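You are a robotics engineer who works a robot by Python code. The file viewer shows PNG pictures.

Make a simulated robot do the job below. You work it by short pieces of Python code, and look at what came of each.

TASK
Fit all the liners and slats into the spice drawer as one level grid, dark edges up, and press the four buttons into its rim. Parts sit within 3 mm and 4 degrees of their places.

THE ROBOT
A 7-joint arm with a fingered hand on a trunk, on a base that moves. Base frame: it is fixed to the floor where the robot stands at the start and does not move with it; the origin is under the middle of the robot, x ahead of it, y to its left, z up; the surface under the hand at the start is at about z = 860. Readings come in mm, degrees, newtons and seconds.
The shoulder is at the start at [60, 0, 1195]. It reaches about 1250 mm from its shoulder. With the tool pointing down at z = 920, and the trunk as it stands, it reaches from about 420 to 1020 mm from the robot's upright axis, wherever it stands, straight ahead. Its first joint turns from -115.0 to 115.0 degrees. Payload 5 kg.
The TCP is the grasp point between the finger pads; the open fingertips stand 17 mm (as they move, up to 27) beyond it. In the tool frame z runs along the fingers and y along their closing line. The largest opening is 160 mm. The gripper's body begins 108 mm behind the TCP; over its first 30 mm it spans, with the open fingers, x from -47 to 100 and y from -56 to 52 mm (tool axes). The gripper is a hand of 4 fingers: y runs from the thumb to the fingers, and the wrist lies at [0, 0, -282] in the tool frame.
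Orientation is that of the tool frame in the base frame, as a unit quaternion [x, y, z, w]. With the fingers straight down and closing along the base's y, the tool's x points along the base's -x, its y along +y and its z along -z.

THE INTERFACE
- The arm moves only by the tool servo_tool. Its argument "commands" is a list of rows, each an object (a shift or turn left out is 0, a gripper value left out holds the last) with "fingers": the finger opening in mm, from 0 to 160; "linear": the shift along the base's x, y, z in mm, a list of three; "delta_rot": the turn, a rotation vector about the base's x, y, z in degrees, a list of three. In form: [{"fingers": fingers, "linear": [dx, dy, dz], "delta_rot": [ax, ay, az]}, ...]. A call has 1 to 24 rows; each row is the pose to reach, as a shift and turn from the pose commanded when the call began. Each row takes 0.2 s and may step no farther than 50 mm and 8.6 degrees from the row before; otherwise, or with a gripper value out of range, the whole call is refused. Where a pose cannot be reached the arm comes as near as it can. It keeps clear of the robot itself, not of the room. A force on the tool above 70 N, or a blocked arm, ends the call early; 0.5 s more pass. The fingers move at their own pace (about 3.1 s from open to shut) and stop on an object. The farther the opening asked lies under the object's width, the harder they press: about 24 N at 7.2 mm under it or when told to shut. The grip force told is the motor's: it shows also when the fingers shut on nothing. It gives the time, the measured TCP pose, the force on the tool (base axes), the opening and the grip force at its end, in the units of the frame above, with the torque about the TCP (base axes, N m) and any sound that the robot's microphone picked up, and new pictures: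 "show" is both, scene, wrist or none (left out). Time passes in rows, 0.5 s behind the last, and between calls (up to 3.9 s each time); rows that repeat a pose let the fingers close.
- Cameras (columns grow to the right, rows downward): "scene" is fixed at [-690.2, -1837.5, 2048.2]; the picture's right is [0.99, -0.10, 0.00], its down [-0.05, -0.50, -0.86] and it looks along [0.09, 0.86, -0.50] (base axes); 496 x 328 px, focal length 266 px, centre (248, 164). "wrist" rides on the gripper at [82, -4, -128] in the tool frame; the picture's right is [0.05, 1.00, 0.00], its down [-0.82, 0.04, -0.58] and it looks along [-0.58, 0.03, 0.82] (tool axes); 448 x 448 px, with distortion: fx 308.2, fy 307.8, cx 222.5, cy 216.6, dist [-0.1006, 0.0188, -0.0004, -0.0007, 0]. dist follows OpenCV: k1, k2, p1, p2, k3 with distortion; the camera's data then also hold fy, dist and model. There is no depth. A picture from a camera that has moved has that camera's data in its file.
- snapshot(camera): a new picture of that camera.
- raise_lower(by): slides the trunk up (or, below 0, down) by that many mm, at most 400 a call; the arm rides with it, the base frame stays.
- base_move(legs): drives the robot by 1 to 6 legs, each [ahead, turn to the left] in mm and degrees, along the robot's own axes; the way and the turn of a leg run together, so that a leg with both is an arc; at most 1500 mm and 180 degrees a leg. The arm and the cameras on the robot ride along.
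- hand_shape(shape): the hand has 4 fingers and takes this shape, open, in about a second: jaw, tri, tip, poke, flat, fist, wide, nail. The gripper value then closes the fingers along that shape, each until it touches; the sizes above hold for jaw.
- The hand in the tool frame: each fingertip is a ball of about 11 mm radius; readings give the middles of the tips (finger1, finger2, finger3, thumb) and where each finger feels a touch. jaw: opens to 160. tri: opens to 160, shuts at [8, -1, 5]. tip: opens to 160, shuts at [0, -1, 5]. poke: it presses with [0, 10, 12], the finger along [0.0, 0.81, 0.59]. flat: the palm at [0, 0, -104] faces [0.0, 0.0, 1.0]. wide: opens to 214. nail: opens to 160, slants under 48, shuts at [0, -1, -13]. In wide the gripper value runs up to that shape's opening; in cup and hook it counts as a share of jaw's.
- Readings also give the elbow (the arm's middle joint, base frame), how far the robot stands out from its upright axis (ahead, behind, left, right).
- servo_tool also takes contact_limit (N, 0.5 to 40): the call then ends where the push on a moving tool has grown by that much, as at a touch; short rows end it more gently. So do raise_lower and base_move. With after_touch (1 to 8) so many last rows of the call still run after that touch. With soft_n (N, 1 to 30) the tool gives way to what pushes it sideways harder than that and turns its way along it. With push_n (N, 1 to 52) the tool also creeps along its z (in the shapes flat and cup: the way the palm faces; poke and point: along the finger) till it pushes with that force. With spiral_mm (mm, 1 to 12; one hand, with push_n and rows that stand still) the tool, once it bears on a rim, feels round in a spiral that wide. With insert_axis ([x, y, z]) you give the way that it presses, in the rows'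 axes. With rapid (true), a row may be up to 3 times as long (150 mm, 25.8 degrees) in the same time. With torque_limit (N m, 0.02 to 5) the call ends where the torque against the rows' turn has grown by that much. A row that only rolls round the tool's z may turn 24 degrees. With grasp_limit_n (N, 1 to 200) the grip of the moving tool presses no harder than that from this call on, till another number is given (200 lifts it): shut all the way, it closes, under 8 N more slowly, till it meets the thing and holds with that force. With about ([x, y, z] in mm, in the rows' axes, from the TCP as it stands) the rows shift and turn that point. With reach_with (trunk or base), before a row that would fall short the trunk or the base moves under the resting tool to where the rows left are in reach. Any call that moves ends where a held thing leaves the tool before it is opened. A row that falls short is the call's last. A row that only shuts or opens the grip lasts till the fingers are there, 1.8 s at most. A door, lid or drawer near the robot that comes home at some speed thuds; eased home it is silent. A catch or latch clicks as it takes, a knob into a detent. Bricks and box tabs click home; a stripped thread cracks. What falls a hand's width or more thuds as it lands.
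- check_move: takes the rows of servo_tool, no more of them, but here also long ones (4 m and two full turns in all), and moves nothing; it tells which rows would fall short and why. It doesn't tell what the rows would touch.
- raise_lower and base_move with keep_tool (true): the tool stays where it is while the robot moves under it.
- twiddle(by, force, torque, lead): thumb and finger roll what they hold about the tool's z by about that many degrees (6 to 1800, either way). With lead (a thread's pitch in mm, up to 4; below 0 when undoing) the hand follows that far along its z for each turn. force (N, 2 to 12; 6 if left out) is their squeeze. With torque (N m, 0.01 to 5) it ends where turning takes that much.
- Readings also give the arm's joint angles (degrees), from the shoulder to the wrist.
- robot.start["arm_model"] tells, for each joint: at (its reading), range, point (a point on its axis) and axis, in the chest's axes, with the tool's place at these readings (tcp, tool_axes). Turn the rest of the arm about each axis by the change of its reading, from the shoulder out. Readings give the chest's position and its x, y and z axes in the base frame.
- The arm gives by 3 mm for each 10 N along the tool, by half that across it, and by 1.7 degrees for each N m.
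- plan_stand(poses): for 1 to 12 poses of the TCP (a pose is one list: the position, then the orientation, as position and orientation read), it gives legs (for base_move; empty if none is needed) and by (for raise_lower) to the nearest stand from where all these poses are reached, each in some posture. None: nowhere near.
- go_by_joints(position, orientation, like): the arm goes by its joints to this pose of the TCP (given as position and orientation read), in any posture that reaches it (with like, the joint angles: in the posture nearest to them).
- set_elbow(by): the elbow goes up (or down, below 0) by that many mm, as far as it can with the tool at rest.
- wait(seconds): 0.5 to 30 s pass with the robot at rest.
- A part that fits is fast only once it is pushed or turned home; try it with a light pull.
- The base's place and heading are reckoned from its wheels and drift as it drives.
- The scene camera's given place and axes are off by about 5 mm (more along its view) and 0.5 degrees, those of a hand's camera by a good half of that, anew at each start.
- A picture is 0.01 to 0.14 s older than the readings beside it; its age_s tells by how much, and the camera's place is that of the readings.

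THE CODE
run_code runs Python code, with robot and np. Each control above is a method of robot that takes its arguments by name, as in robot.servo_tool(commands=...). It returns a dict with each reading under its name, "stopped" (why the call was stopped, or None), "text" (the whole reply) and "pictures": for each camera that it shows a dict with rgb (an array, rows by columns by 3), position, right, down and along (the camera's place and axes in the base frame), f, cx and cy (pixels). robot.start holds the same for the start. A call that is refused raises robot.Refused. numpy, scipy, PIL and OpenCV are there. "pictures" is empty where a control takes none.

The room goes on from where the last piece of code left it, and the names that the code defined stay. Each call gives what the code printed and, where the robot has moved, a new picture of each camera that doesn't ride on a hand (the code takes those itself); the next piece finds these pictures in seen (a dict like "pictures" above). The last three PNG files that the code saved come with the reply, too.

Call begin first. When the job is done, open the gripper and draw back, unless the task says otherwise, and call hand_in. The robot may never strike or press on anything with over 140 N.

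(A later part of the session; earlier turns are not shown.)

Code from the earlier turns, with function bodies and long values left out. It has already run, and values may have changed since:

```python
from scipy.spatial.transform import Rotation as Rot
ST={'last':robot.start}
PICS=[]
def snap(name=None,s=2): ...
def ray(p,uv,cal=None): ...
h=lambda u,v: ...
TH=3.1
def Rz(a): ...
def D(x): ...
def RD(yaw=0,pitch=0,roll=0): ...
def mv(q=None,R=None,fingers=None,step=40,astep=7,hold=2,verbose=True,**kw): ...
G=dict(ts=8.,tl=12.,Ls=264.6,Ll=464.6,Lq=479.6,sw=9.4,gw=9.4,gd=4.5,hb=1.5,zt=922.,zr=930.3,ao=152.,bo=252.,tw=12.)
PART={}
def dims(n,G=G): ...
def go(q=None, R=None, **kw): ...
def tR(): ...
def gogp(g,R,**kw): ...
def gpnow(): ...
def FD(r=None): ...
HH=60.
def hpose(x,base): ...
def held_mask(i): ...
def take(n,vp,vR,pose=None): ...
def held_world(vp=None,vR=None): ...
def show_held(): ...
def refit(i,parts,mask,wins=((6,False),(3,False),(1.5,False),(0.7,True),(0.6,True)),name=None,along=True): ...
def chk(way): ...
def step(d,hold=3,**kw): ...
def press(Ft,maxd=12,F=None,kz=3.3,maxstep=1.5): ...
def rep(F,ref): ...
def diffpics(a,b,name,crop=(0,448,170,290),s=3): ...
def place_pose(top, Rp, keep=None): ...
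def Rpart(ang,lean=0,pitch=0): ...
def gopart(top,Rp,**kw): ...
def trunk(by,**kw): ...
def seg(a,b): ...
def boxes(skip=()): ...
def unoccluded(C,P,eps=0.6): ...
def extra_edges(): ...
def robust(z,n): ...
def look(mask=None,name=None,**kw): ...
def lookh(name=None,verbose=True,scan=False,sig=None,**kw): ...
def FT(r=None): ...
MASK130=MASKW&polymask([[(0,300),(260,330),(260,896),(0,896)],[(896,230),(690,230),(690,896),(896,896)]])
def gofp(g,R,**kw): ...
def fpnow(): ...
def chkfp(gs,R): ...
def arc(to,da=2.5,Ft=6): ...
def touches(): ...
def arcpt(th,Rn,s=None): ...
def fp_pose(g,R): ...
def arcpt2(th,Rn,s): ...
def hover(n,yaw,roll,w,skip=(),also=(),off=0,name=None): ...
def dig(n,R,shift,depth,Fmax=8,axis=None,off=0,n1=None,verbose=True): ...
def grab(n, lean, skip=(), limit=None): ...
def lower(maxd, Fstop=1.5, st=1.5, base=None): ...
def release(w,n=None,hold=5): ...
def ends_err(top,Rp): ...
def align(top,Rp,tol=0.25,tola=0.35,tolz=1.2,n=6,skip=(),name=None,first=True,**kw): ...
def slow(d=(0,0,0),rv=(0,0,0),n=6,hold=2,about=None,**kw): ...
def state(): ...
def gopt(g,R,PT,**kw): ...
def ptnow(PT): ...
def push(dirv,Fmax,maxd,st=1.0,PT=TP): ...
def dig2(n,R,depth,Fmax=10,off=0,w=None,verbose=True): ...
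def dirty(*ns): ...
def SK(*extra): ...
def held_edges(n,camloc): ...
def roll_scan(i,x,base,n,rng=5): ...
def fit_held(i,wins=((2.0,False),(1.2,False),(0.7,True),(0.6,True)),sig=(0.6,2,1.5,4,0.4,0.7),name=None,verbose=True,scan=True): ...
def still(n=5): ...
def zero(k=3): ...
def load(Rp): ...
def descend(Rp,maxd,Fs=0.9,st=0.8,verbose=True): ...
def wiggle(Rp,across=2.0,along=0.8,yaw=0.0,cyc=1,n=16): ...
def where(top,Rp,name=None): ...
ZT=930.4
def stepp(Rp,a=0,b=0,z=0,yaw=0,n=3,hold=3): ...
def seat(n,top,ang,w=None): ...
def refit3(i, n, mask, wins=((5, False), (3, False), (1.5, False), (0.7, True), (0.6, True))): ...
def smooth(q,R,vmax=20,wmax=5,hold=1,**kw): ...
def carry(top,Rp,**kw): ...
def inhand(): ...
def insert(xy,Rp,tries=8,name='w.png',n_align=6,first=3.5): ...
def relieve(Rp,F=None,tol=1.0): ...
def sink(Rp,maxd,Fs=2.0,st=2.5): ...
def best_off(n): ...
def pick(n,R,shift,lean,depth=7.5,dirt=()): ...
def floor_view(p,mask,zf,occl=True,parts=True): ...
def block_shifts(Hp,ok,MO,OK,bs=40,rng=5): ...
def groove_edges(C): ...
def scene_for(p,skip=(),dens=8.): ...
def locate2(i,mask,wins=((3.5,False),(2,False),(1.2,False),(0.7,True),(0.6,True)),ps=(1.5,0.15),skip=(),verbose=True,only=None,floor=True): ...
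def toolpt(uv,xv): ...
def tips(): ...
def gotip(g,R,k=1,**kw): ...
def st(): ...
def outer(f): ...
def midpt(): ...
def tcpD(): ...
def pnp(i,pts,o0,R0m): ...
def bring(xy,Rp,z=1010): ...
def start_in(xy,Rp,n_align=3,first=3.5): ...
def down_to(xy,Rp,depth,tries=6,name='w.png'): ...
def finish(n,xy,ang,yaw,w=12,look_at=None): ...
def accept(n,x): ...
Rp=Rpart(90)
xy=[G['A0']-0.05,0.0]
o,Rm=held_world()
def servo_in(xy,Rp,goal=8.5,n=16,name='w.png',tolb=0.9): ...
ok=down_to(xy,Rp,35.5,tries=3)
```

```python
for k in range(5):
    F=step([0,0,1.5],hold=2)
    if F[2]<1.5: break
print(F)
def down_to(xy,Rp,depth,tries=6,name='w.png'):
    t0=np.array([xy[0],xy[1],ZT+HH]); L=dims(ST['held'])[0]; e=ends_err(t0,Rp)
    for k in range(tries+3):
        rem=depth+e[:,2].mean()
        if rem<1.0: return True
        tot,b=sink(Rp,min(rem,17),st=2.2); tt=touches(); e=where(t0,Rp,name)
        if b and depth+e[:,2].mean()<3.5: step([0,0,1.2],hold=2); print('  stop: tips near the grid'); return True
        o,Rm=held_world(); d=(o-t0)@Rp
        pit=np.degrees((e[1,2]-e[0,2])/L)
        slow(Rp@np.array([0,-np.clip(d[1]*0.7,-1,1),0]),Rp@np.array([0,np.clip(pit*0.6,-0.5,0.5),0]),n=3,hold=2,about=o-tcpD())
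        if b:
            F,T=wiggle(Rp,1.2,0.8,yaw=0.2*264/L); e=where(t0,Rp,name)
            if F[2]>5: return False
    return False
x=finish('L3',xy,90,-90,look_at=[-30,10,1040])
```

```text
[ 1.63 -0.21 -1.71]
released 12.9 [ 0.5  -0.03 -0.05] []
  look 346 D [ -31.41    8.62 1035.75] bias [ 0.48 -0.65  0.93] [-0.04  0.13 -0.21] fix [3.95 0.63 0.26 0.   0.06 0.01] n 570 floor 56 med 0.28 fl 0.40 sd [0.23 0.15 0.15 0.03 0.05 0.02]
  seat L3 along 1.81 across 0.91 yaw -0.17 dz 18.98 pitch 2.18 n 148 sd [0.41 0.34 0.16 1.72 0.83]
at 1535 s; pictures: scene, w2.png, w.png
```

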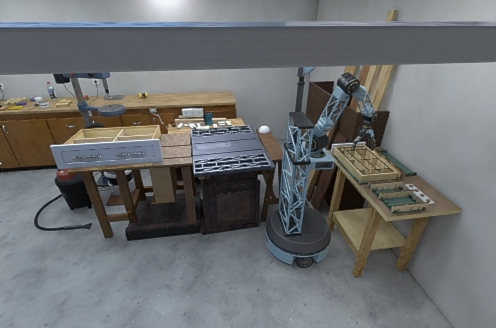

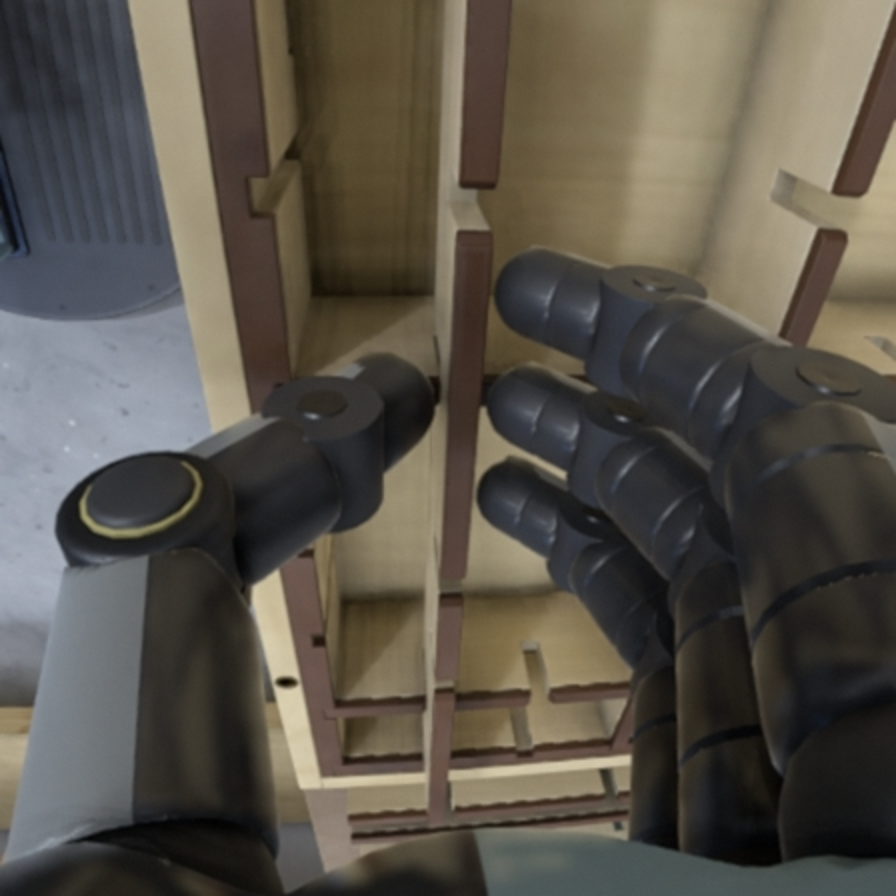

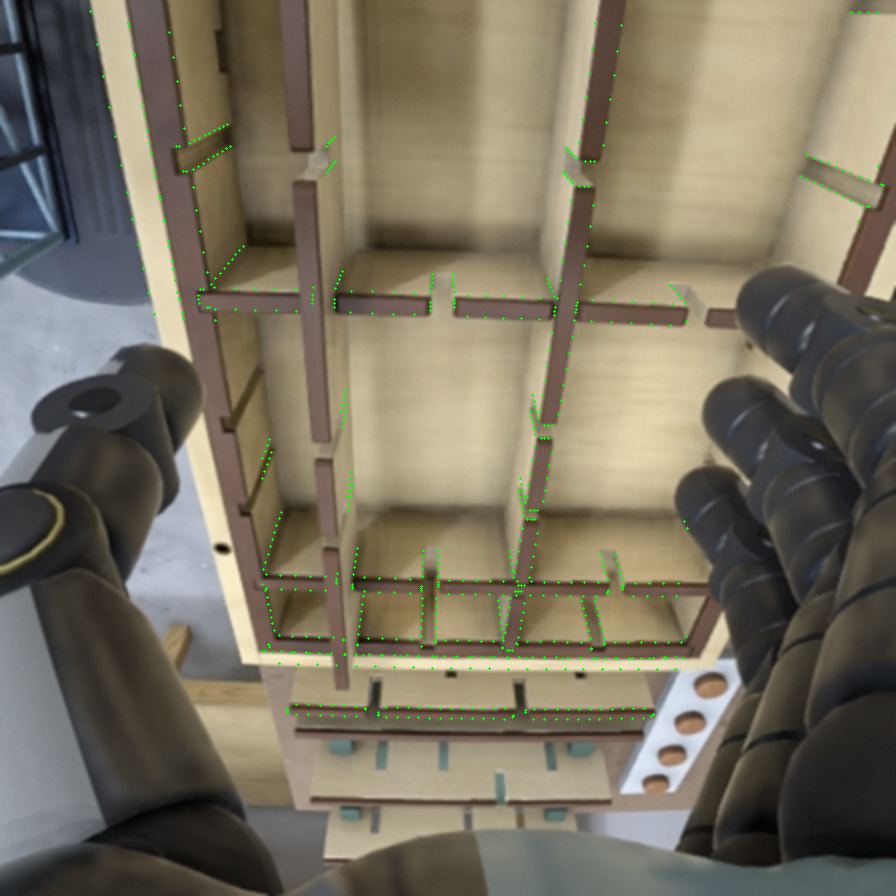

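```python
p=PICS[ST['pic']]
def onD(p,uv,val,ax):
    C,d=ray(p,h(*uv)); C=D(C); d=d@Rz(TH); return C+d*(val-C[ax])/d[ax]
print('end',onD(p,(342,688),-232,1))
for uv,v in [((300,149),50.8),((304,181),41.2),((320,441),-63.2),((323,459),-72.7),((331,548),-124.6)]: print(v,onD(p,uv,v,1),onD(p,uv,-81.8,0))
go([-20,0,1040],RD(-150,0,0),verbose=False,astep=8); go([40,0,1040],RD(-180,0,0),hold=4,verbose=False)
look(mask=MASK130,skip=SK(),name='w.png')
```

```text
end [ -83.29 -232.    958.79]
50.8 [-85.91  50.8  932.53] [-81.8   54.32 952.34]
41.2 [-84.09  41.2  938.38] [-81.8   43.72 949.57]
-63.2 [-83.98 -63.2  948.23] [-81.8  -55.78 958.45]
-72.7 [-83.36 -72.7  948.4 ] [-81.8  -66.98 955.81]
-124.6 [ -82.99 -124.6   951.07] [ -81.8  -118.81  956.7 ]
  look 347 D [  41.48    0.66 1038.56] bias [ 1.96  0.02 -0.5 ] [-0.13  0.36 -0.  ] fix [ 1.98  0.24 -0.77 -0.24  0.11 -0.16] n 356 floor 66 med 0.26 fl 0.36 sd [0.19 0.25 0.11 0.04 0.04 0.02]
at 1539 s; pictures: scene, w.png
```

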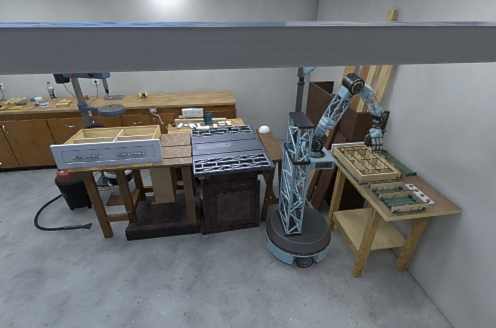

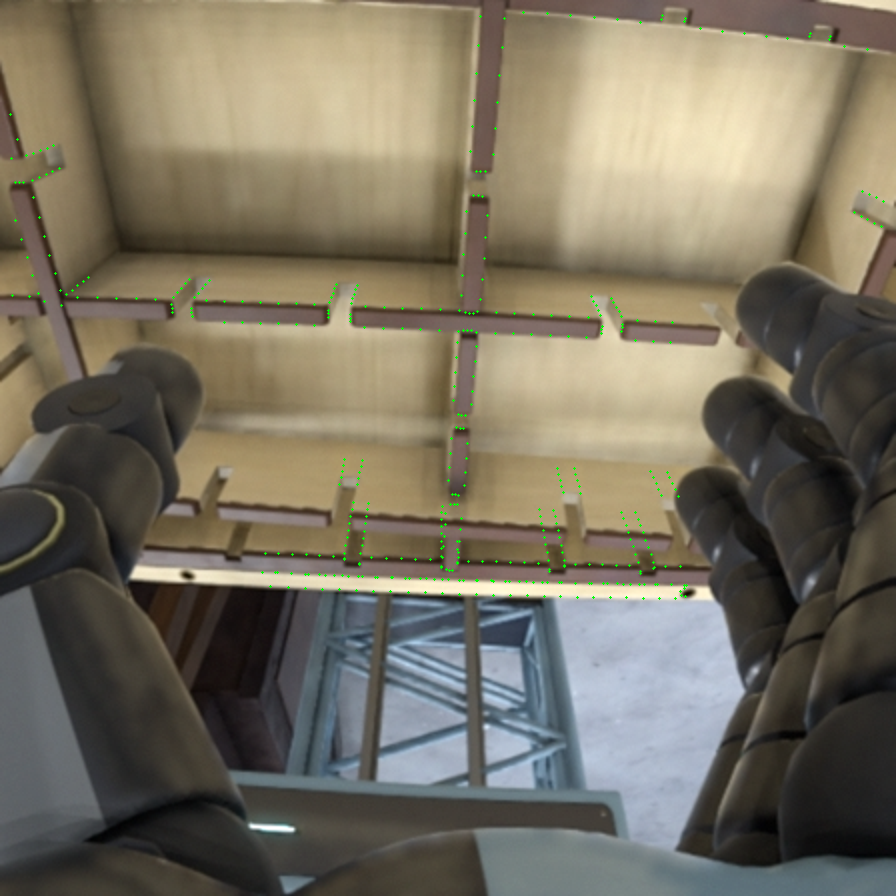

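```python
p=PICS[ST['pic']]
for uv in [(150,512),(220,516),(330,524),(354,527),(563,539),(587,541),(670,546)]: print(uv,onD(p,uv,-85.7,0))
PART['L3']['pose']=(np.array([G['A0'],0,ZT+20]),Rz(90)@Rot.from_euler('y',1.8,degrees=True).as_matrix())
x=refit3(ST['pic'],'L3',MASK130)
```

```text
(150, 512) [-85.7  142.86 942.93]
(220, 516) [-85.7  107.47 943.35]
(330, 524) [-85.7   52.89 945.55]
(354, 527) [-85.7   41.05 946.95]
(563, 539) [-85.7  -60.53 950.24]
(587, 541) [-85.7  -72.25 951.16]
(670, 546) [ -85.7  -113.52  953.19]
  seat L3 along 1.69 across 0.54 yaw -0.16 dz -0.62 pitch 1.05 n 100 sd [0.22 0.56 0.29 0.58 0.31]
at 1539 s; pictures: none, as the robot has not moved
```

```python
R=RD(-180,0,3)
mv(fingers=0,hold=1,verbose=False)
smooth([G['A0'],-148,1000],R); mv(hold=8,verbose=False)
look(skip=SK()); gogp([G['A0'],-148,975],R,verbose=False); look(skip=SK(),name='w2.png'); print(tips())
gogp([G['A0'],-148,969],R,verbose=False,step=3); st()
for k in range(24):
    F=FD()
    if F[2]>9: break
    F=step([0,0,-1.5 if F[2]<3 else -1.0],hold=2); st()
    if tips()[1][2]<941.5: break
snap('w.png')
```

```text
look 348 D [ -81.92 -147.64 1000.02] bias [ 1.84  0.37 -0.49] [0.31 0.08 0.13] fix [ 2.62 -0.88 -1.23  0.14 -0.04  0.13] n 120 floor 10 med 0.31 fl 0.41 sd [0.39 0.37 0.18 0.08 0.1  0.04]
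  look 349 D [ -80.97 -147.68  978.9 ] bias [ 2.67 -0.07 -1.55] [ 0.37 -0.17  0.32] fix [ 2.4  -0.03 -1.47  0.24 -0.01  0.27] n 98 floor 7 med 0.29 fl 0.72 sd [0.37 0.35 0.21 0.09 0.11 0.05]
[[ -51.06 -144.45  975.76]
 [ -82.   -158.24  972.33]
 [-110.66 -144.34  975.59]
 [ -81.28 -141.58  976.78]]
[ -82.9  -157.8   967.41] [ 1.63 -0.48  6.2 ] 0.0 []
[ -81.3  -158.96  965.17] [-0.06 -0.46 -0.24] 0.0 []
[ -81.4  -158.96  963.67] [-0.02 -0.08 -0.37] 0.0 []
[ -82.1  -159.66  962.21] [ 0.06 -0.17  0.05] 0.0 []
[ -82.1  -159.66  960.71] [-0.39  0.17 -0.4 ] 0.0 []
[ -82.1  -159.66  959.21] [-0.24 -0.02 -0.51] 0.0 []
[ -82.1  -159.66  957.71] [ 0.26 -0.44  0.03] 0.0 []
[ -82.1  -159.66  956.21] [ 0.27 -0.07 -0.19] 0.0 []
[ -82.1  -159.66  954.71] [-0.41  0.3  -0.16] 0.0 []
[ -82.1  -159.66  953.21] [ 0.29 -0.14 -0.47] 0.0 []
[ -82.1  -159.66  951.71] [-0.02  0.2  -0.08] 0.0 []
[ -82.1  -159.66  950.21] [ 0.2 -0.1 -0.2] 0.0 []
[ -82.1  -159.66  948.71] [-0.27  0.02 -0.21] 0.0 []
[ -82.1  -159.66  947.21] [-0.28  0.1  -0.3 ] 0.0 []
[ -82.1  -159.66  945.71] [ 0.09 -0.58 -0.06] 0.0 []
[ -82.1  -159.66  944.21] [-0.17  0.2  -0.18] 0.0 []
[ -82.1  -159.66  942.71] [-0.23 -0.04  0.08] 0.0 []
[ -81.6  -159.59  942.6 ] [-1.54 -0.76  3.85] 0.0 []
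[ -81.9  -158.2   941.43] [-0.6   0.86  6.47] 0.0 []
at 1567 s; pictures: scene, w2.png, w.png
```

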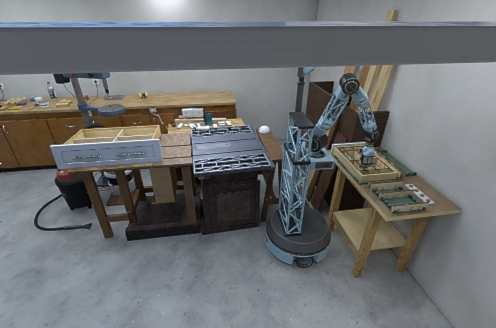

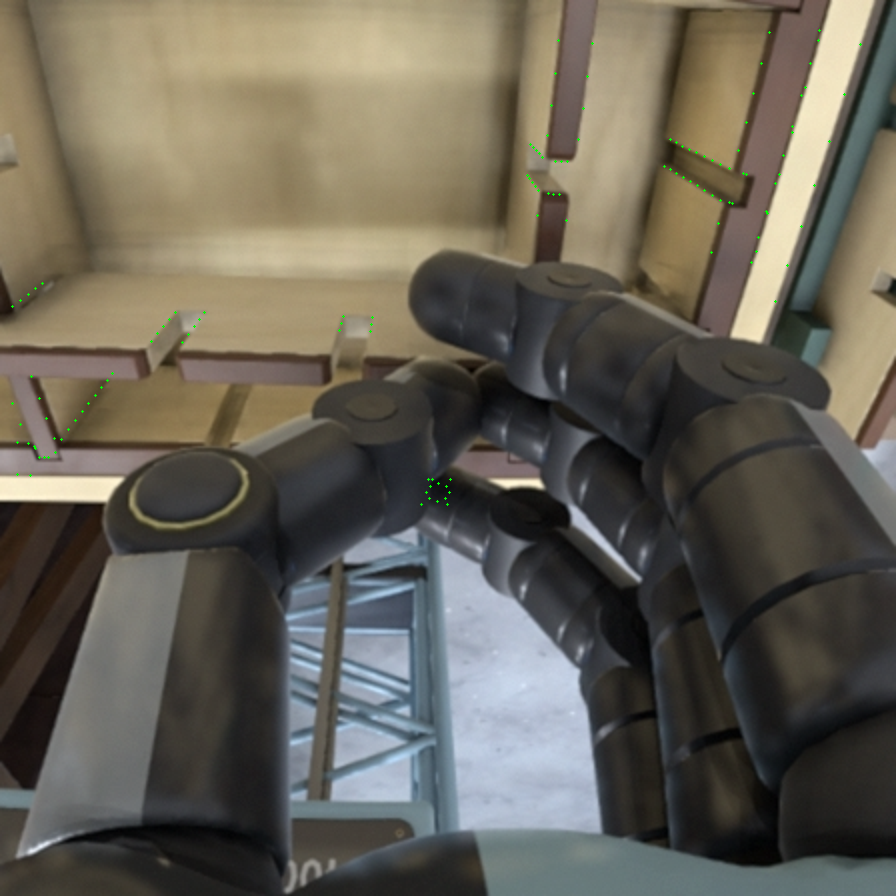

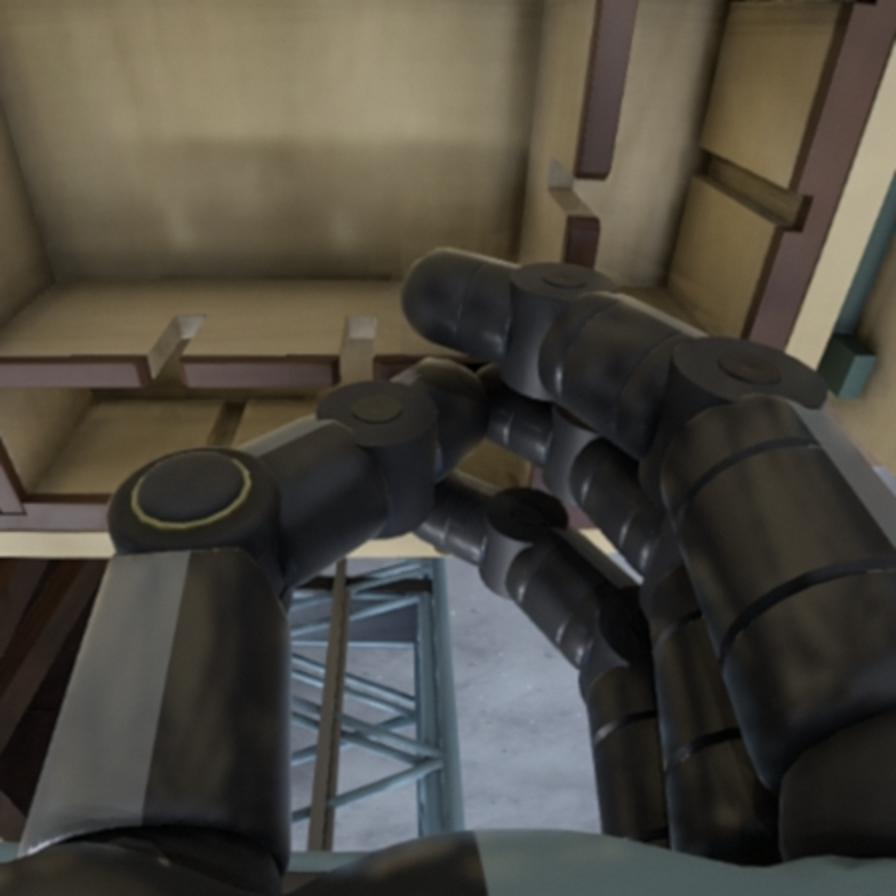

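```python
step([0,0,40],step=10); PART['L3']['pose']=(np.array([G['A0'],0,ZT]),Rz(90))
go([30,60,1050],RD(-180,0,0),fingers=130,hold=14,verbose=False,step=25)
look(mask=MASK130,skip=SK(),name='w.png'); x=refit3(ST['pic'],'L3',MASK130)
```

```text
look 351 D [  27.87   61.57 1049.82] bias [ 0.54  1.5  -1.74] [ 0.02  0.14 -0.16] fix [ 2.81  0.96  1.06 -0.19  0.05 -0.07] n 460 floor 64 med 0.26 fl 0.32 sd [0.19 0.22 0.11 0.04 0.04 0.02]
  seat L3 along -0.46 across 0.06 yaw -0.04 dz -0.00 pitch 0.10 n 106 sd [0.22 0.69 0.27 0.89 0.36]
at 1574 s; pictures: scene, w.png
```

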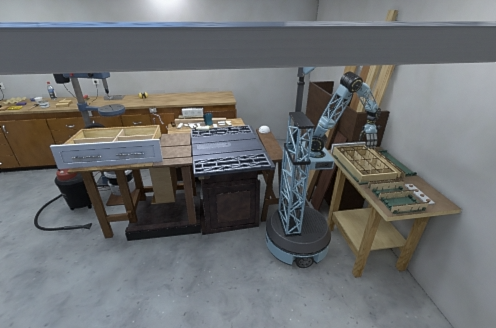

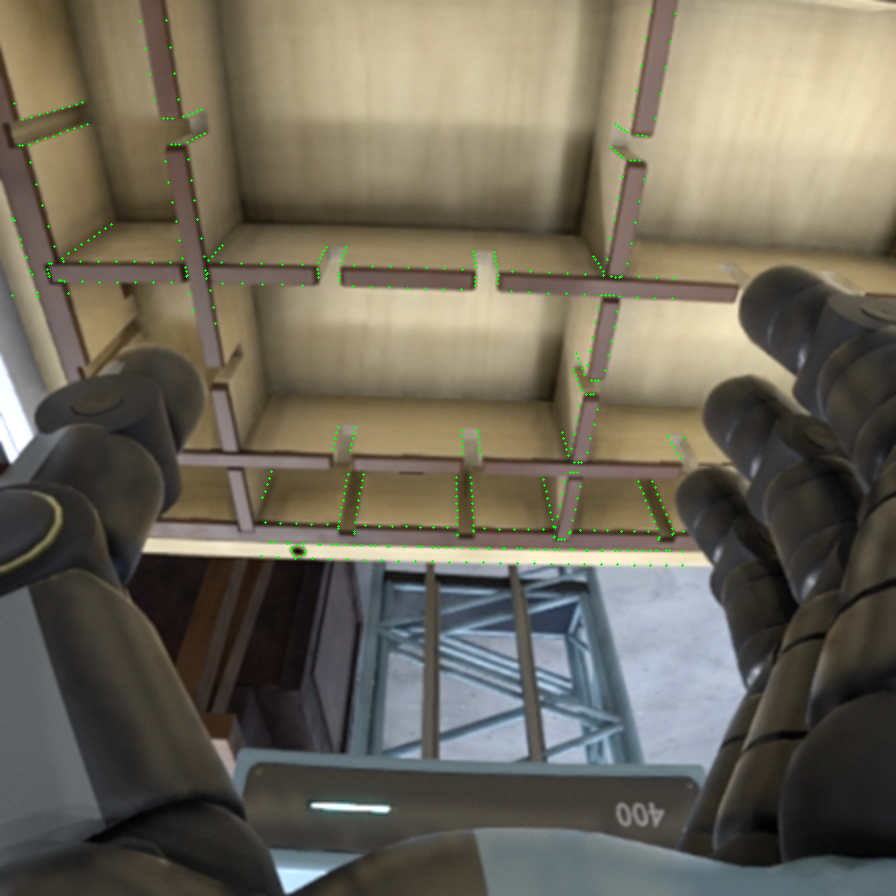

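```python
accept('L3',x)
mv(fingers=9,hold=1,verbose=False)
R=RD(-180,0,5)
smooth([0,-320,1020],R,vmax=35)
R=hover('S0',-180,5,9,skip=SK(),also=('S1',),name='w.png'); print(best_off('S0'))
```

```text
look 352 D [   2.61 -320.53 1004.7 ] bias [3.09 0.22 4.22] [ 0.1  -0.1  -0.31] fix [ 2.7  -0.62  1.98 -0.05 -0.04  0.  ] n 100 floor 0 med 0.25 fl 0.00 sd [0.47 0.44 0.66 0.13 0.12 0.07]
  look 353 D [  -0.34 -318.62  944.81] bias [2.7  0.84 0.28] [0.09 0.07 0.11] fix [ 1.24 -0.23 -0.61 -0.08 -0.05 -0.  ] n 31 floor 0 med 0.18 fl 0.00 sd [0.35 0.37 0.51 0.14 0.13 0.1 ]
  refit S0 [   1.77 -320.13  923.81] ang 179.99 n 66 med 0.14
  refit S1 [  -0.13 -359.05  923.81] ang -0.06 n 1 med 0.01
[56.2, 26.7, 34.2, 122.7, -32.7, 37.2, 88.1] [223.6, -199.4, 1566.1] [638.0, 310.0, 350.0, 350.0]
(np.float64(8.0), 7)
at 1583 s; pictures: scene, w.png
```

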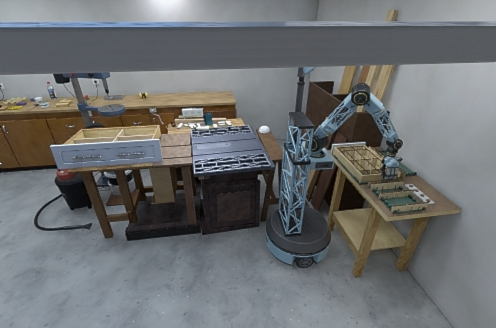

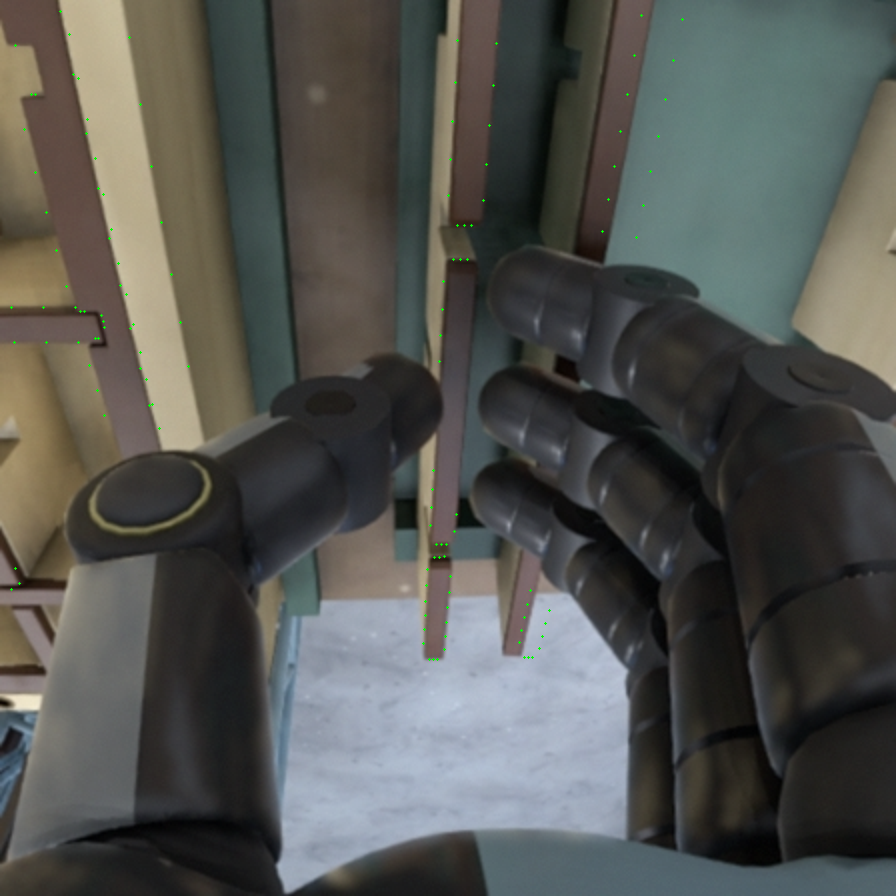

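```python
G['S1v']=-351.5
pick('S0',R,[0,2,0],1.5,depth=7.5,dirt=('S1',))
```

```text
[-0.    2.   -7.49] [-1.24  0.86  7.69] 8.6 [(37.6, -0.2), (38.1, 0.4), (37.9, -0.6), None]
closed 4.1 23.8 [[3.2, 5.8], [3.8, 4.7], [3.2, 5.1], [-4.5, 4.6]] [-0.09  0.74  3.89]
  look 354 D [  -3.25 -318.36  922.32] bias [ 5.68 -0.32  1.34] [-0.26 -0.18  0.11] fix [ 4.19 -0.71 -0.09 -0.08 -0.06  0.01] n 19 floor 0 med 0.13 fl 0.00 sd [0.59 0.47 0.91 0.15 0.14 0.11]
in hand [ 5.02  1.72 -1.31] up [-0.    0.03  1.  ]
[ 0.2  -0.01 -1.2 ] [[2.9, 6.2], [2.0, 5.3], [2.6, 5.0], [-4.7, 3.8]]
  held S0 x [ 1.85 -0.95 -1.05  0.56 -0.37 -0.05] o [ 6.87  0.77 -2.37] n 100 bot 34 med 0.22 sd [0.1  0.05 0.19 0.08 0.11 0.03]
  look 355 D [  -5.7  -317.66  944.24] bias [ 3.23 -0.25 -0.72] [ 0.06 -0.19 -0.07] fix [ 2.98  0.6  -0.56 -0.08 -0.13 -0.01] n 27 floor 0 med 0.16 fl 0.00 sd [0.48 0.41 0.8  0.14 0.13 0.1 ]
  part top [   1.16 -318.24  946.7 ] bottom ends [ 132.79 -319.27  885.88] [-131.23 -318.51  887.53] lean 0.62
at 1609 s; pictures: scene, w2.png
```

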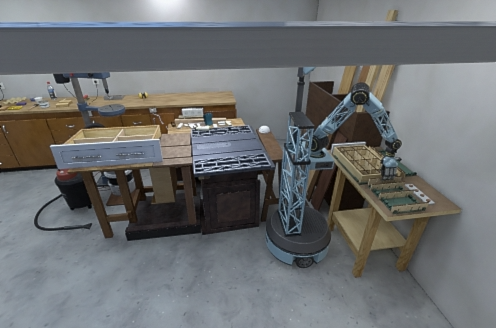

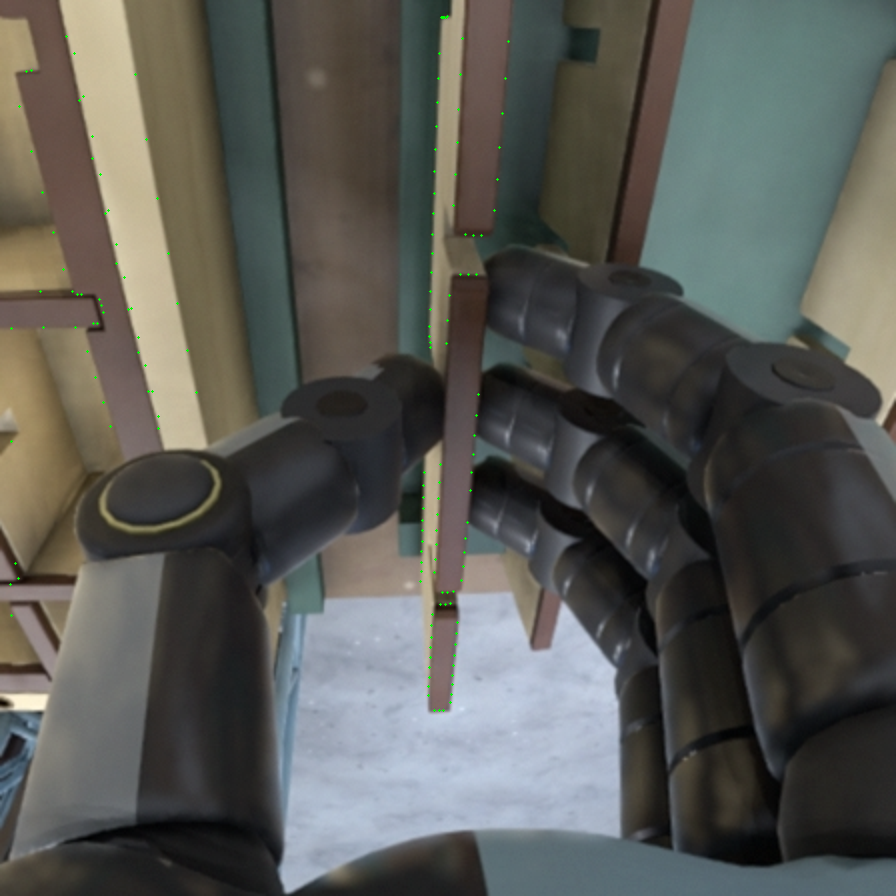

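```python
def flip(a0,xy,z=1022,sg=1):
    o,Rm=held_world(); carry([o[0],o[1],z],Rpart(a0),vmax=15); carry([xy[0],xy[1],z],Rpart(a0))
    carry([xy[0],xy[1],z],Rpart(a0+90*sg),wmax=6); carry([xy[0],xy[1],z],Rpart(a0+180*sg),wmax=6); inhand()
xy=[0,G['V2']+0.15]; Rp=Rpart(0)
flip(180,[20,-68]); ST['fix']=np.zeros(6)
lookh(skip=SK(),wins=((8,False),(3.5,False),(2,False),(1.2,False),(0.7,True),(0.6,True)))
bring(xy,Rp); ok=start_in(xy,Rp); print(ok)
if ok: ok=down_to(xy,Rp,36); print(ok)
```

```text
in hand [ 7.    1.29 -2.27] [ 1.79 -0.51  0.12] w 3.6 23.1 [68.9, 47.7, 87.4, 125.8, -50.8, 62.5, -46.9]
  held S0 x [ 2.   -0.44 -0.93  1.77 -0.51  0.13] o [ 7.02  1.29 -2.24] n 89 bot 27 med 0.13 sd [0.09 0.04 0.21 0.11 0.11 0.03]
  look 357 D [  25.62  -68.57 1020.44] bias [ 2.01 -0.23  0.21] [-0.38 -0.24 -0.26] fix [ 0.64  1.79  0.45 -0.18  0.13 -0.29] n 232 floor 32 med 0.23 fl 0.43 sd [0.26 0.29 0.15 0.05 0.06 0.02]
  part top [  18.63  -67.42 1022.84] bottom ends [-113.21  -68.3   962.46] [150.82 -69.99 963.27] lean -1.65
  held S0 x [ 1.89 -0.43 -0.72  1.75 -0.63  0.11] o [ 6.91  1.29 -2.03] n 86 bot 23 med 0.14 sd [0.18 0.05 0.4  0.12 0.18 0.04]
  look 358 D [   6.83  -69.18 1006.77] bias [ 1.85 -0.58 -0.56] [-0.29  0.05 -0.09] fix [ 2.85  0.86 -0.2  -0.35  0.17  0.01] n 253 floor 27 med 0.27 fl 0.49 sd [0.21 0.26 0.15 0.05 0.05 0.02]
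  part top [  -0.05  -68.15 1009.05] bottom ends [-132.25  -68.42  949.46] [131.78 -67.62 948.64] lean 0.12
  align 0 along -0.67 across [0.1  0.88] z [ 1.  -0.7] lean 0.07 hx [ 2.02 -0.44 -1.02  1.78 -0.53  0.09]
  align 1 along 0.12 across [-0.56  0.32] z [-0.6  -0.24] lean -0.51 hx [ 1.9  -0.43 -0.8   1.8  -0.55  0.09]
  zero [ 0.06  0.22 -0.65] [ 0.   -0.02 -0.02]
  down 4.5 free F [ 0.06 -0.18 -0.12] T [-0.01  0.04  0.03]
  at along 0.45 across [-2.6  -1.68] z [-0.84  0.06] lean -0.49 hx [ 1.83 -0.43 -0.61  1.82 -0.65  0.09]
    F [-0.1  -0.39 -0.06] T [-0.01  0.03  0.04]
  at along -0.16 across [ 0.78 -0.75] z [-1.11 -0.59] lean -0.54 hx [ 1.92 -0.43 -0.77  1.82 -0.58  0.09]
    F [-0.15  0.12 -0.14] T [0.01 0.   0.04]
  at along -0.13 across [ 0.68 -0.99] z [-2.53 -2.13] lean -0.66 hx [ 1.9  -0.43 -0.75  1.9  -0.57  0.1 ]
    F [ 0.1  -0.4   0.06] T [0.02 0.03 0.03]
  at along 0.06 across [0.15 1.04] z [-2.8  -2.69] lean -0.55 hx [ 2.02 -0.45 -1.05  1.81 -0.48  0.08]
    F [ 0.11 -0.22 -0.39] T [0.01 0.02 0.  ]
  at along -0.68 across [0.23 1.02] z [-3.94 -3.43] lean -0.54 hx [ 1.92 -0.43 -0.83  1.8  -0.53  0.07]
    F [0.08 0.03 0.12] T [-0.02  0.03  0.  ]
  at along 0.07 across [-0.48 -0.46] z [-3.99 -4.68] lean -0.29 hx [ 2.1  -0.45 -1.26  1.59 -0.34  0.25]
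    F [ 0.05 -0.37 -0.08] T [-0.06  0.03  0.03]
  at along 0.77 across [-0.28  0.63] z [-6.39 -6.44] lean -0.38 hx [ 1.89 -0.53 -0.88  1.64 -0.42  0.03]
    F [ 0.07 -0.28  0.11] T [-0.02  0.04  0.  ]
  at along -0.26 across [-0.44  0.67] z [-7.58 -8.14] lean -0.33 hx [ 2.   -0.54 -1.15  1.62 -0.31  0.01]
  IN [ 0.07 -0.28  0.11] [-0.02  0.04  0.  ]
True
  sank 17.0 [ 0.15  0.24 -0.07] [ 0.02  0.02 -0.03] [[2.5, 5.8], [3.0, 4.4], [2.8, 4.9], [-5.0, 3.8]]
  at along -0.52 across [-0.59  0.12] z [-23.64 -24.6 ] lean 0.18 hx [ 2.02 -0.58 -1.25  1.25 -0.2   0.11]
  sink blocked at 11.877589899554437 [-0.86 -0.23  2.85] [-0.06  0.04  0.01] [[3.5, 5.7], [3.5, 4.9], [3.3, 5.2], [-6.0, 6.1]]
  at along 0.87 across [-0.49  0.47] z [-37.08 -35.57] lean -0.61 hx [ 1.81 -0.35 -0.69  1.82 -0.36  0.02]
  stop: tips near the grid
True
at 1663 s; pictures: scene, w.png
```

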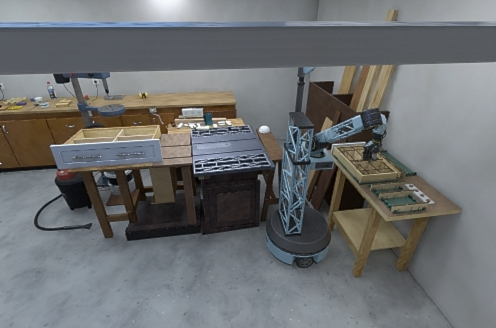

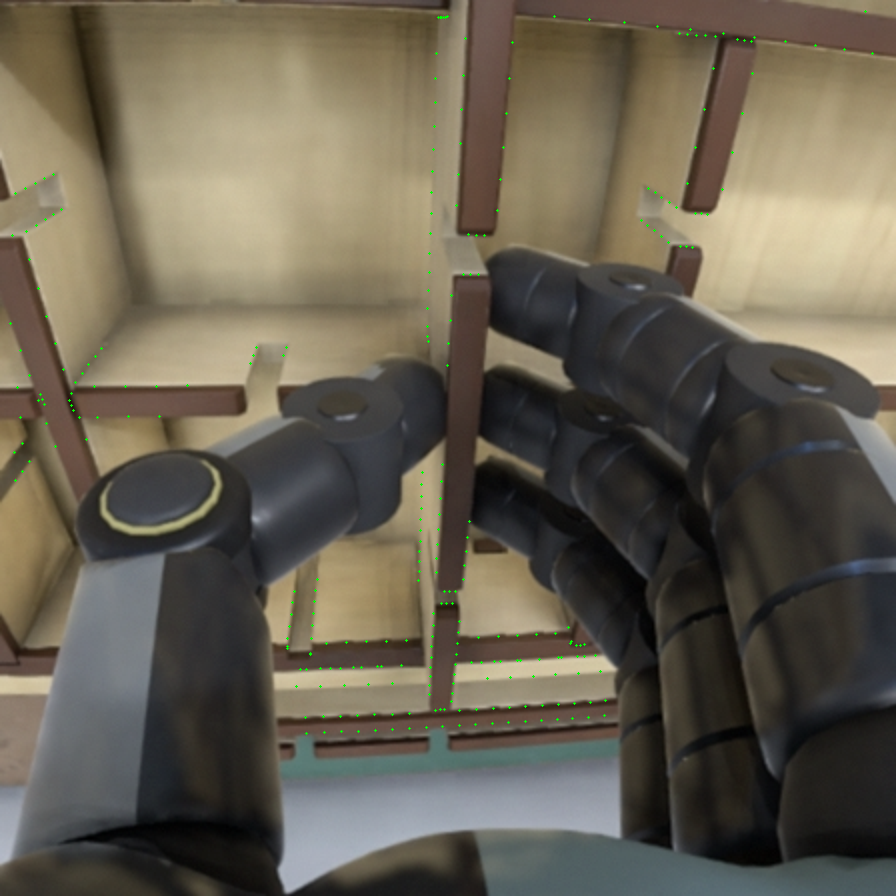

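```python
x=finish('S0',xy,0,0,look_at=[0,-60,1040])
```

```text
released 12.0 [-0.16  0.09  1.32] [None, None, None, [-21.5, 18.9]]
  look 372 D [  -0.04  -59.18 1039.97] bias [0.97 0.2  0.05] [-0.57 -0.07  0.04] fix [ 0.16  0.59 -0.47 -0.26  0.01  0.02] n 556 floor 47 med 0.27 fl 0.47 sd [0.18 0.23 0.14 0.04 0.04 0.02]
  seat S0 along -0.44 across -0.39 yaw 0.19 dz 0.81 pitch 0.70 n 99 sd [0.49 0.07 0.06 1.79 0.74]
at 1669 s; pictures: scene, w2.png, w.png
```

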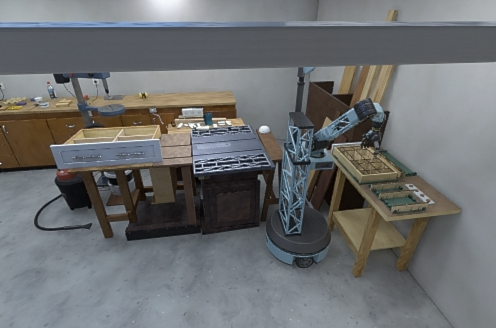

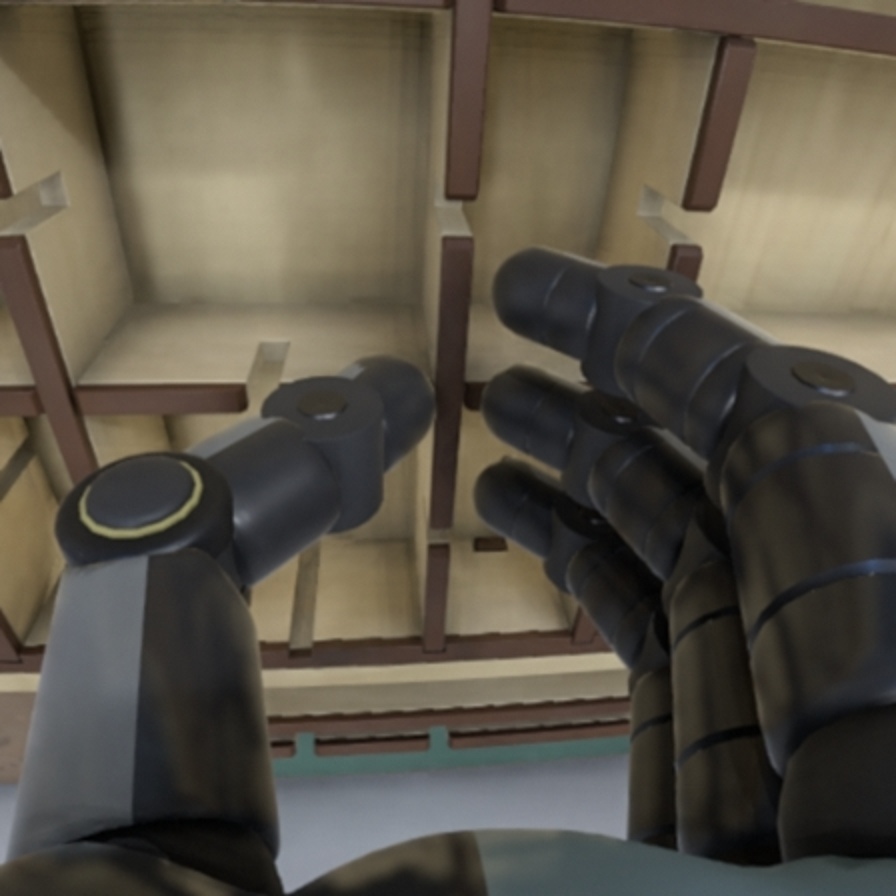

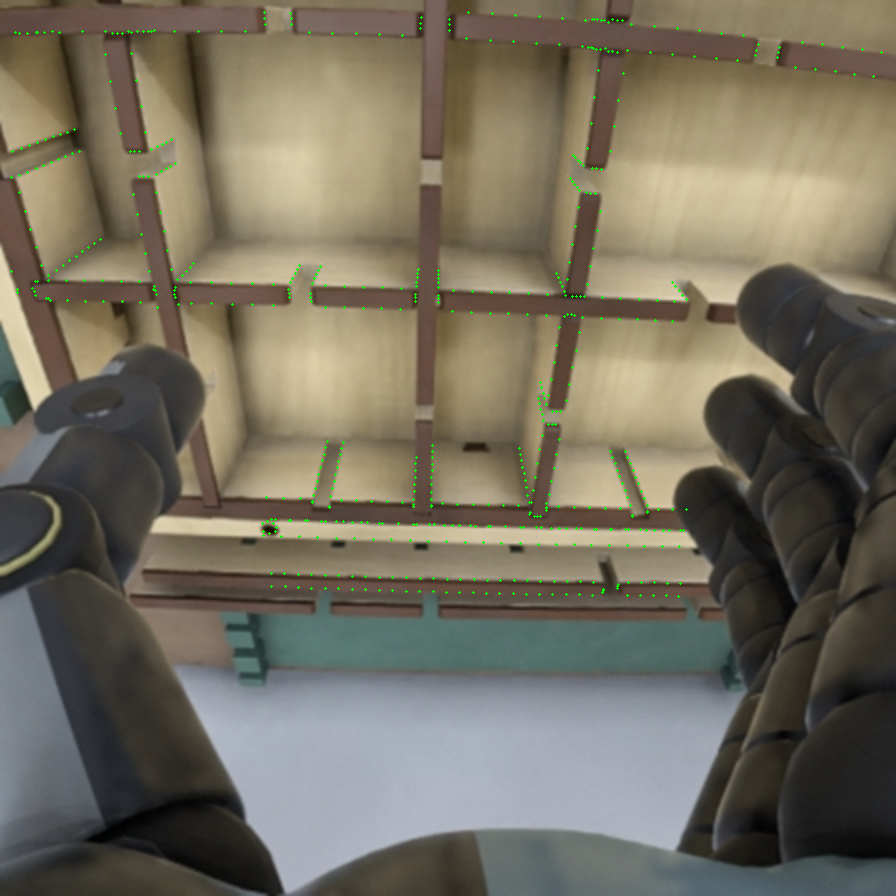

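```python
accept('S0',x)
mv(fingers=9,hold=1,verbose=False)
smooth([200,-14,1020],RD(45,0,3),vmax=35,wmax=8); smooth([225,-14,1005],RD(90,0,5),wmax=8)
ST['fix']=np.zeros(6)
R=hover('L2',90,5,9,skip=SK(),also=('L0',),name='w.png'); print(best_off('L2'))
```

```text
look 373 D [223.28 -14.98 997.34] bias [ 2.32 -0.78 -1.35] [-0.11 -0.42  0.03] fix [ 1.37  0.11 -0.2  -0.17  0.01  0.08] n 102 floor 0 med 0.22 fl 0.00 sd [0.51 0.39 0.65 0.09 0.13 0.06]
  look 374 D [222.05 -14.9  948.99] bias [ 2.43 -1.68 -1.11] [-0.11 -0.05  0.03] fix [ 1.88 -1.78  0.02 -0.11  0.12  0.1 ] n 72 floor 0 med 0.24 fl 0.00 sd [0.53 0.36 0.65 0.09 0.14 0.07]
  refit L2 [221.42 -15.21 923.81] ang -89.95 n 107 med 0.33
  refit L0 [196.83  -0.29 923.81] ang 90.12 n 57 med 0.13
[41.3, 71.3, 81.8, 95.6, -67.9, 83.8, -132.1] [444.5, -278.8, 1293.0] [823.0, 310.0, 350.0, 375.0]
(np.float64(0.0), 7)
at 1679 s; pictures: scene, w.png
```

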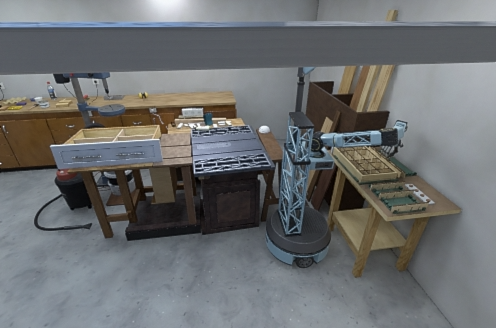

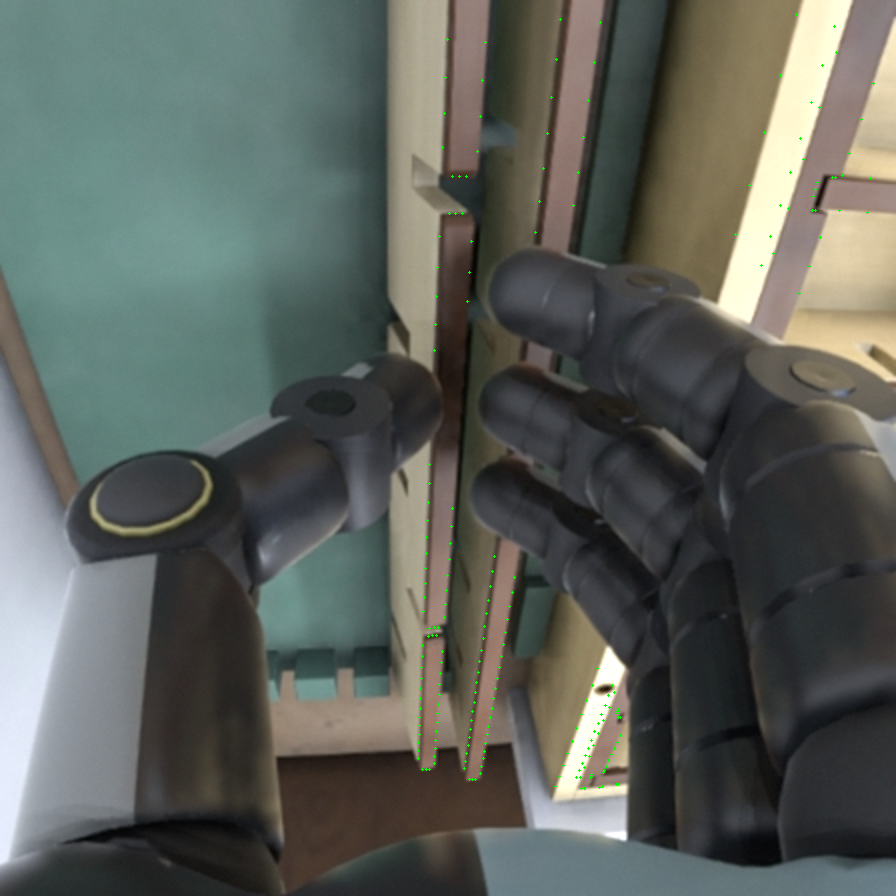

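```python
F=dig('L2',R,[11,0,0],7.0,off=0,verbose=True)
G['L2u']+=11; snap('w.png')
```

```text
[-0.   0.   9.4] [1.5  0.75 2.56] 8.9 [(20.0, 15.7), (20.6, 14.3), None, None]
[1.22 0.   8.12] [1.41 0.19 3.65] 8.5 [(20.1, 13.6), (20.7, 13.9), None, None]
[2.44 0.   5.45] [2.5  0.06 4.6 ] 8.9 [(22.4, 12.9), (22.9, 13.1), (24.0, 12.8), None]
[3.67 0.   5.45] [2.46 0.04 4.74] 9.0 [(24.1, 13.2), (22.7, 13.1), (23.7, 12.9), None]
[4.89 0.   5.45] [ 1.88 -0.12  4.33] 8.4 [(24.2, 12.2), (23.8, 12.5), (16.6, 12.0), None]
[6.11 0.   1.79] [ 3.5  -0.08  5.29] 8.9 [(27.0, 9.2), (26.3, 9.9), (27.2, 9.4), None]
[7.33 0.   1.79] [3.21 0.2  5.5 ] 8.4 [(27.1, 8.3), (28.3, 8.7), (27.9, 8.9), None]
[ 8.56  0.   -0.42] [2.8  0.16 4.77] 9.1 [(28.4, 6.8), (28.5, 7.5), (28.7, 7.1), None]
[ 9.78  0.   -0.42] [ 2.45 -0.19  3.42] 8.9 [(29.2, 7.1), (29.7, 7.7), (31.7, 7.0), None]
[11.    0.   -3.09] [ 4.38 -0.02  5.54] 9.2 [(31.7, 5.4), (32.1, 4.9), (31.6, 4.8), None]
[11.    0.   -4.86] [4.52 0.16 7.57] 9.0 [(32.9, 3.8), (33.0, 4.1), (32.9, 4.4), None]
at 1710 s; pictures: scene, w.png
```

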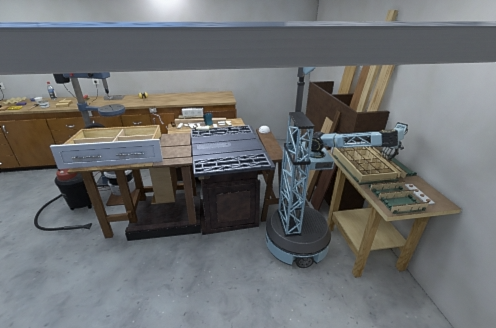

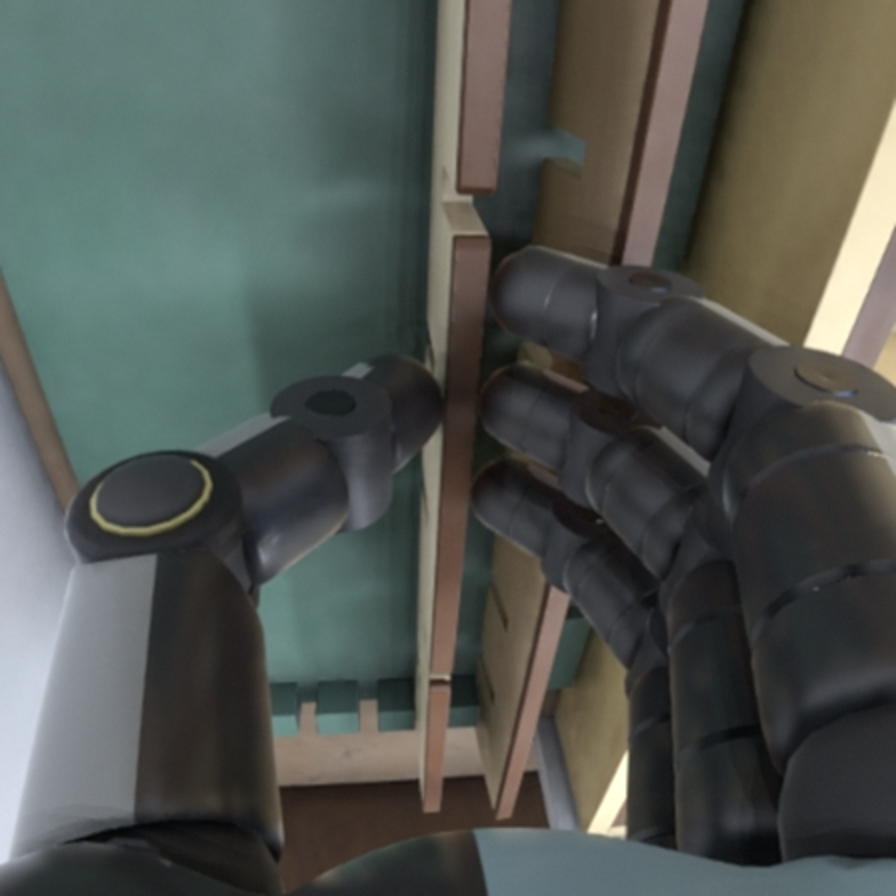

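```python
ref=np.array([G['L2u'],G['L2v'],G['zt']])
for k in range(4):
    F=step([1.2,0,-0.7],hold=2); rep(F,ref)
G['L2u']+=4.8
dirty('L0'); grab('L2',3,skip=SK()); up=ST['up']
for k in range(4): F=step(up*6,step=3,hold=1)
print(F,FT(),touches()); lookh('w2.png',scan=True,skip=SK())
```

```text
[ 1.2   0.   -5.56] [4.35 0.05 7.55] 8.9 [(32.7, 3.9), (32.0, 3.2), (32.7, 4.0), None]
[ 2.4   0.   -6.26] [3.4  0.03 7.13] 9.3 [(34.4, 3.6), (34.9, 3.1), (32.5, 3.1), None]
[ 3.6   0.   -6.96] [ 2.94 -0.02  6.48] 9.0 [(35.2, 1.3), (34.9, 2.2), (35.5, 1.7), None]
[ 4.8   0.   -7.66] [ 2.81 -0.15  6.27] 8.3 [(37.1, 1.0), (36.2, 0.8), (36.7, 1.0), None]
closed 4.2 23.8 [[3.2, 6.3], [3.3, 5.3], [4.1, 4.5], [-3.9, 3.6]] [0.57 0.24 4.84]
  look 376 D [237.35 -12.96 922.69] bias [1.62 0.57 0.5 ] [-0.12  0.2  -0.  ] fix [ 2.14 -0.82 -0.34 -0.04  0.05  0.13] n 7 floor 0 med 0.25 fl 0.00 sd [1.04 1.5  1.15 0.12 0.14 0.11]
in hand [ 2.25  1.53 -0.98] up [ 0.05 -0.    1.  ]
[-0.77  0.54 -0.9 ] [-0.01 -0.03  0.  ] [[3.0, 5.5], [4.3, 5.6], [4.1, 5.4], [-3.8, 4.5]]
  held L2 x [-0.55 -0.57 -1.67  1.18  0.17 -0.1 ] o [ 1.69  0.97 -2.65] n 145 bot 60 med 0.19 sd [0.24 0.06 0.71 0.08 0.16 0.02]
  look 377 D [240.03 -14.95 946.64] bias [ 3.04 -1.42  0.48] [-0.18 -0.18  0.09] fix [ 3.4  -0.94  0.29 -0.03  0.08  0.21] n 28 floor 0 med 0.23 fl 0.00 sd [0.67 0.46 0.81 0.1  0.14 0.09]
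  part top [239.29 -16.65 949.36] bottom ends [236.75 215.07 888.49] [ 238.8  -248.84  890.28] lean -1.44
at 1718 s; pictures: scene, w2.png
```

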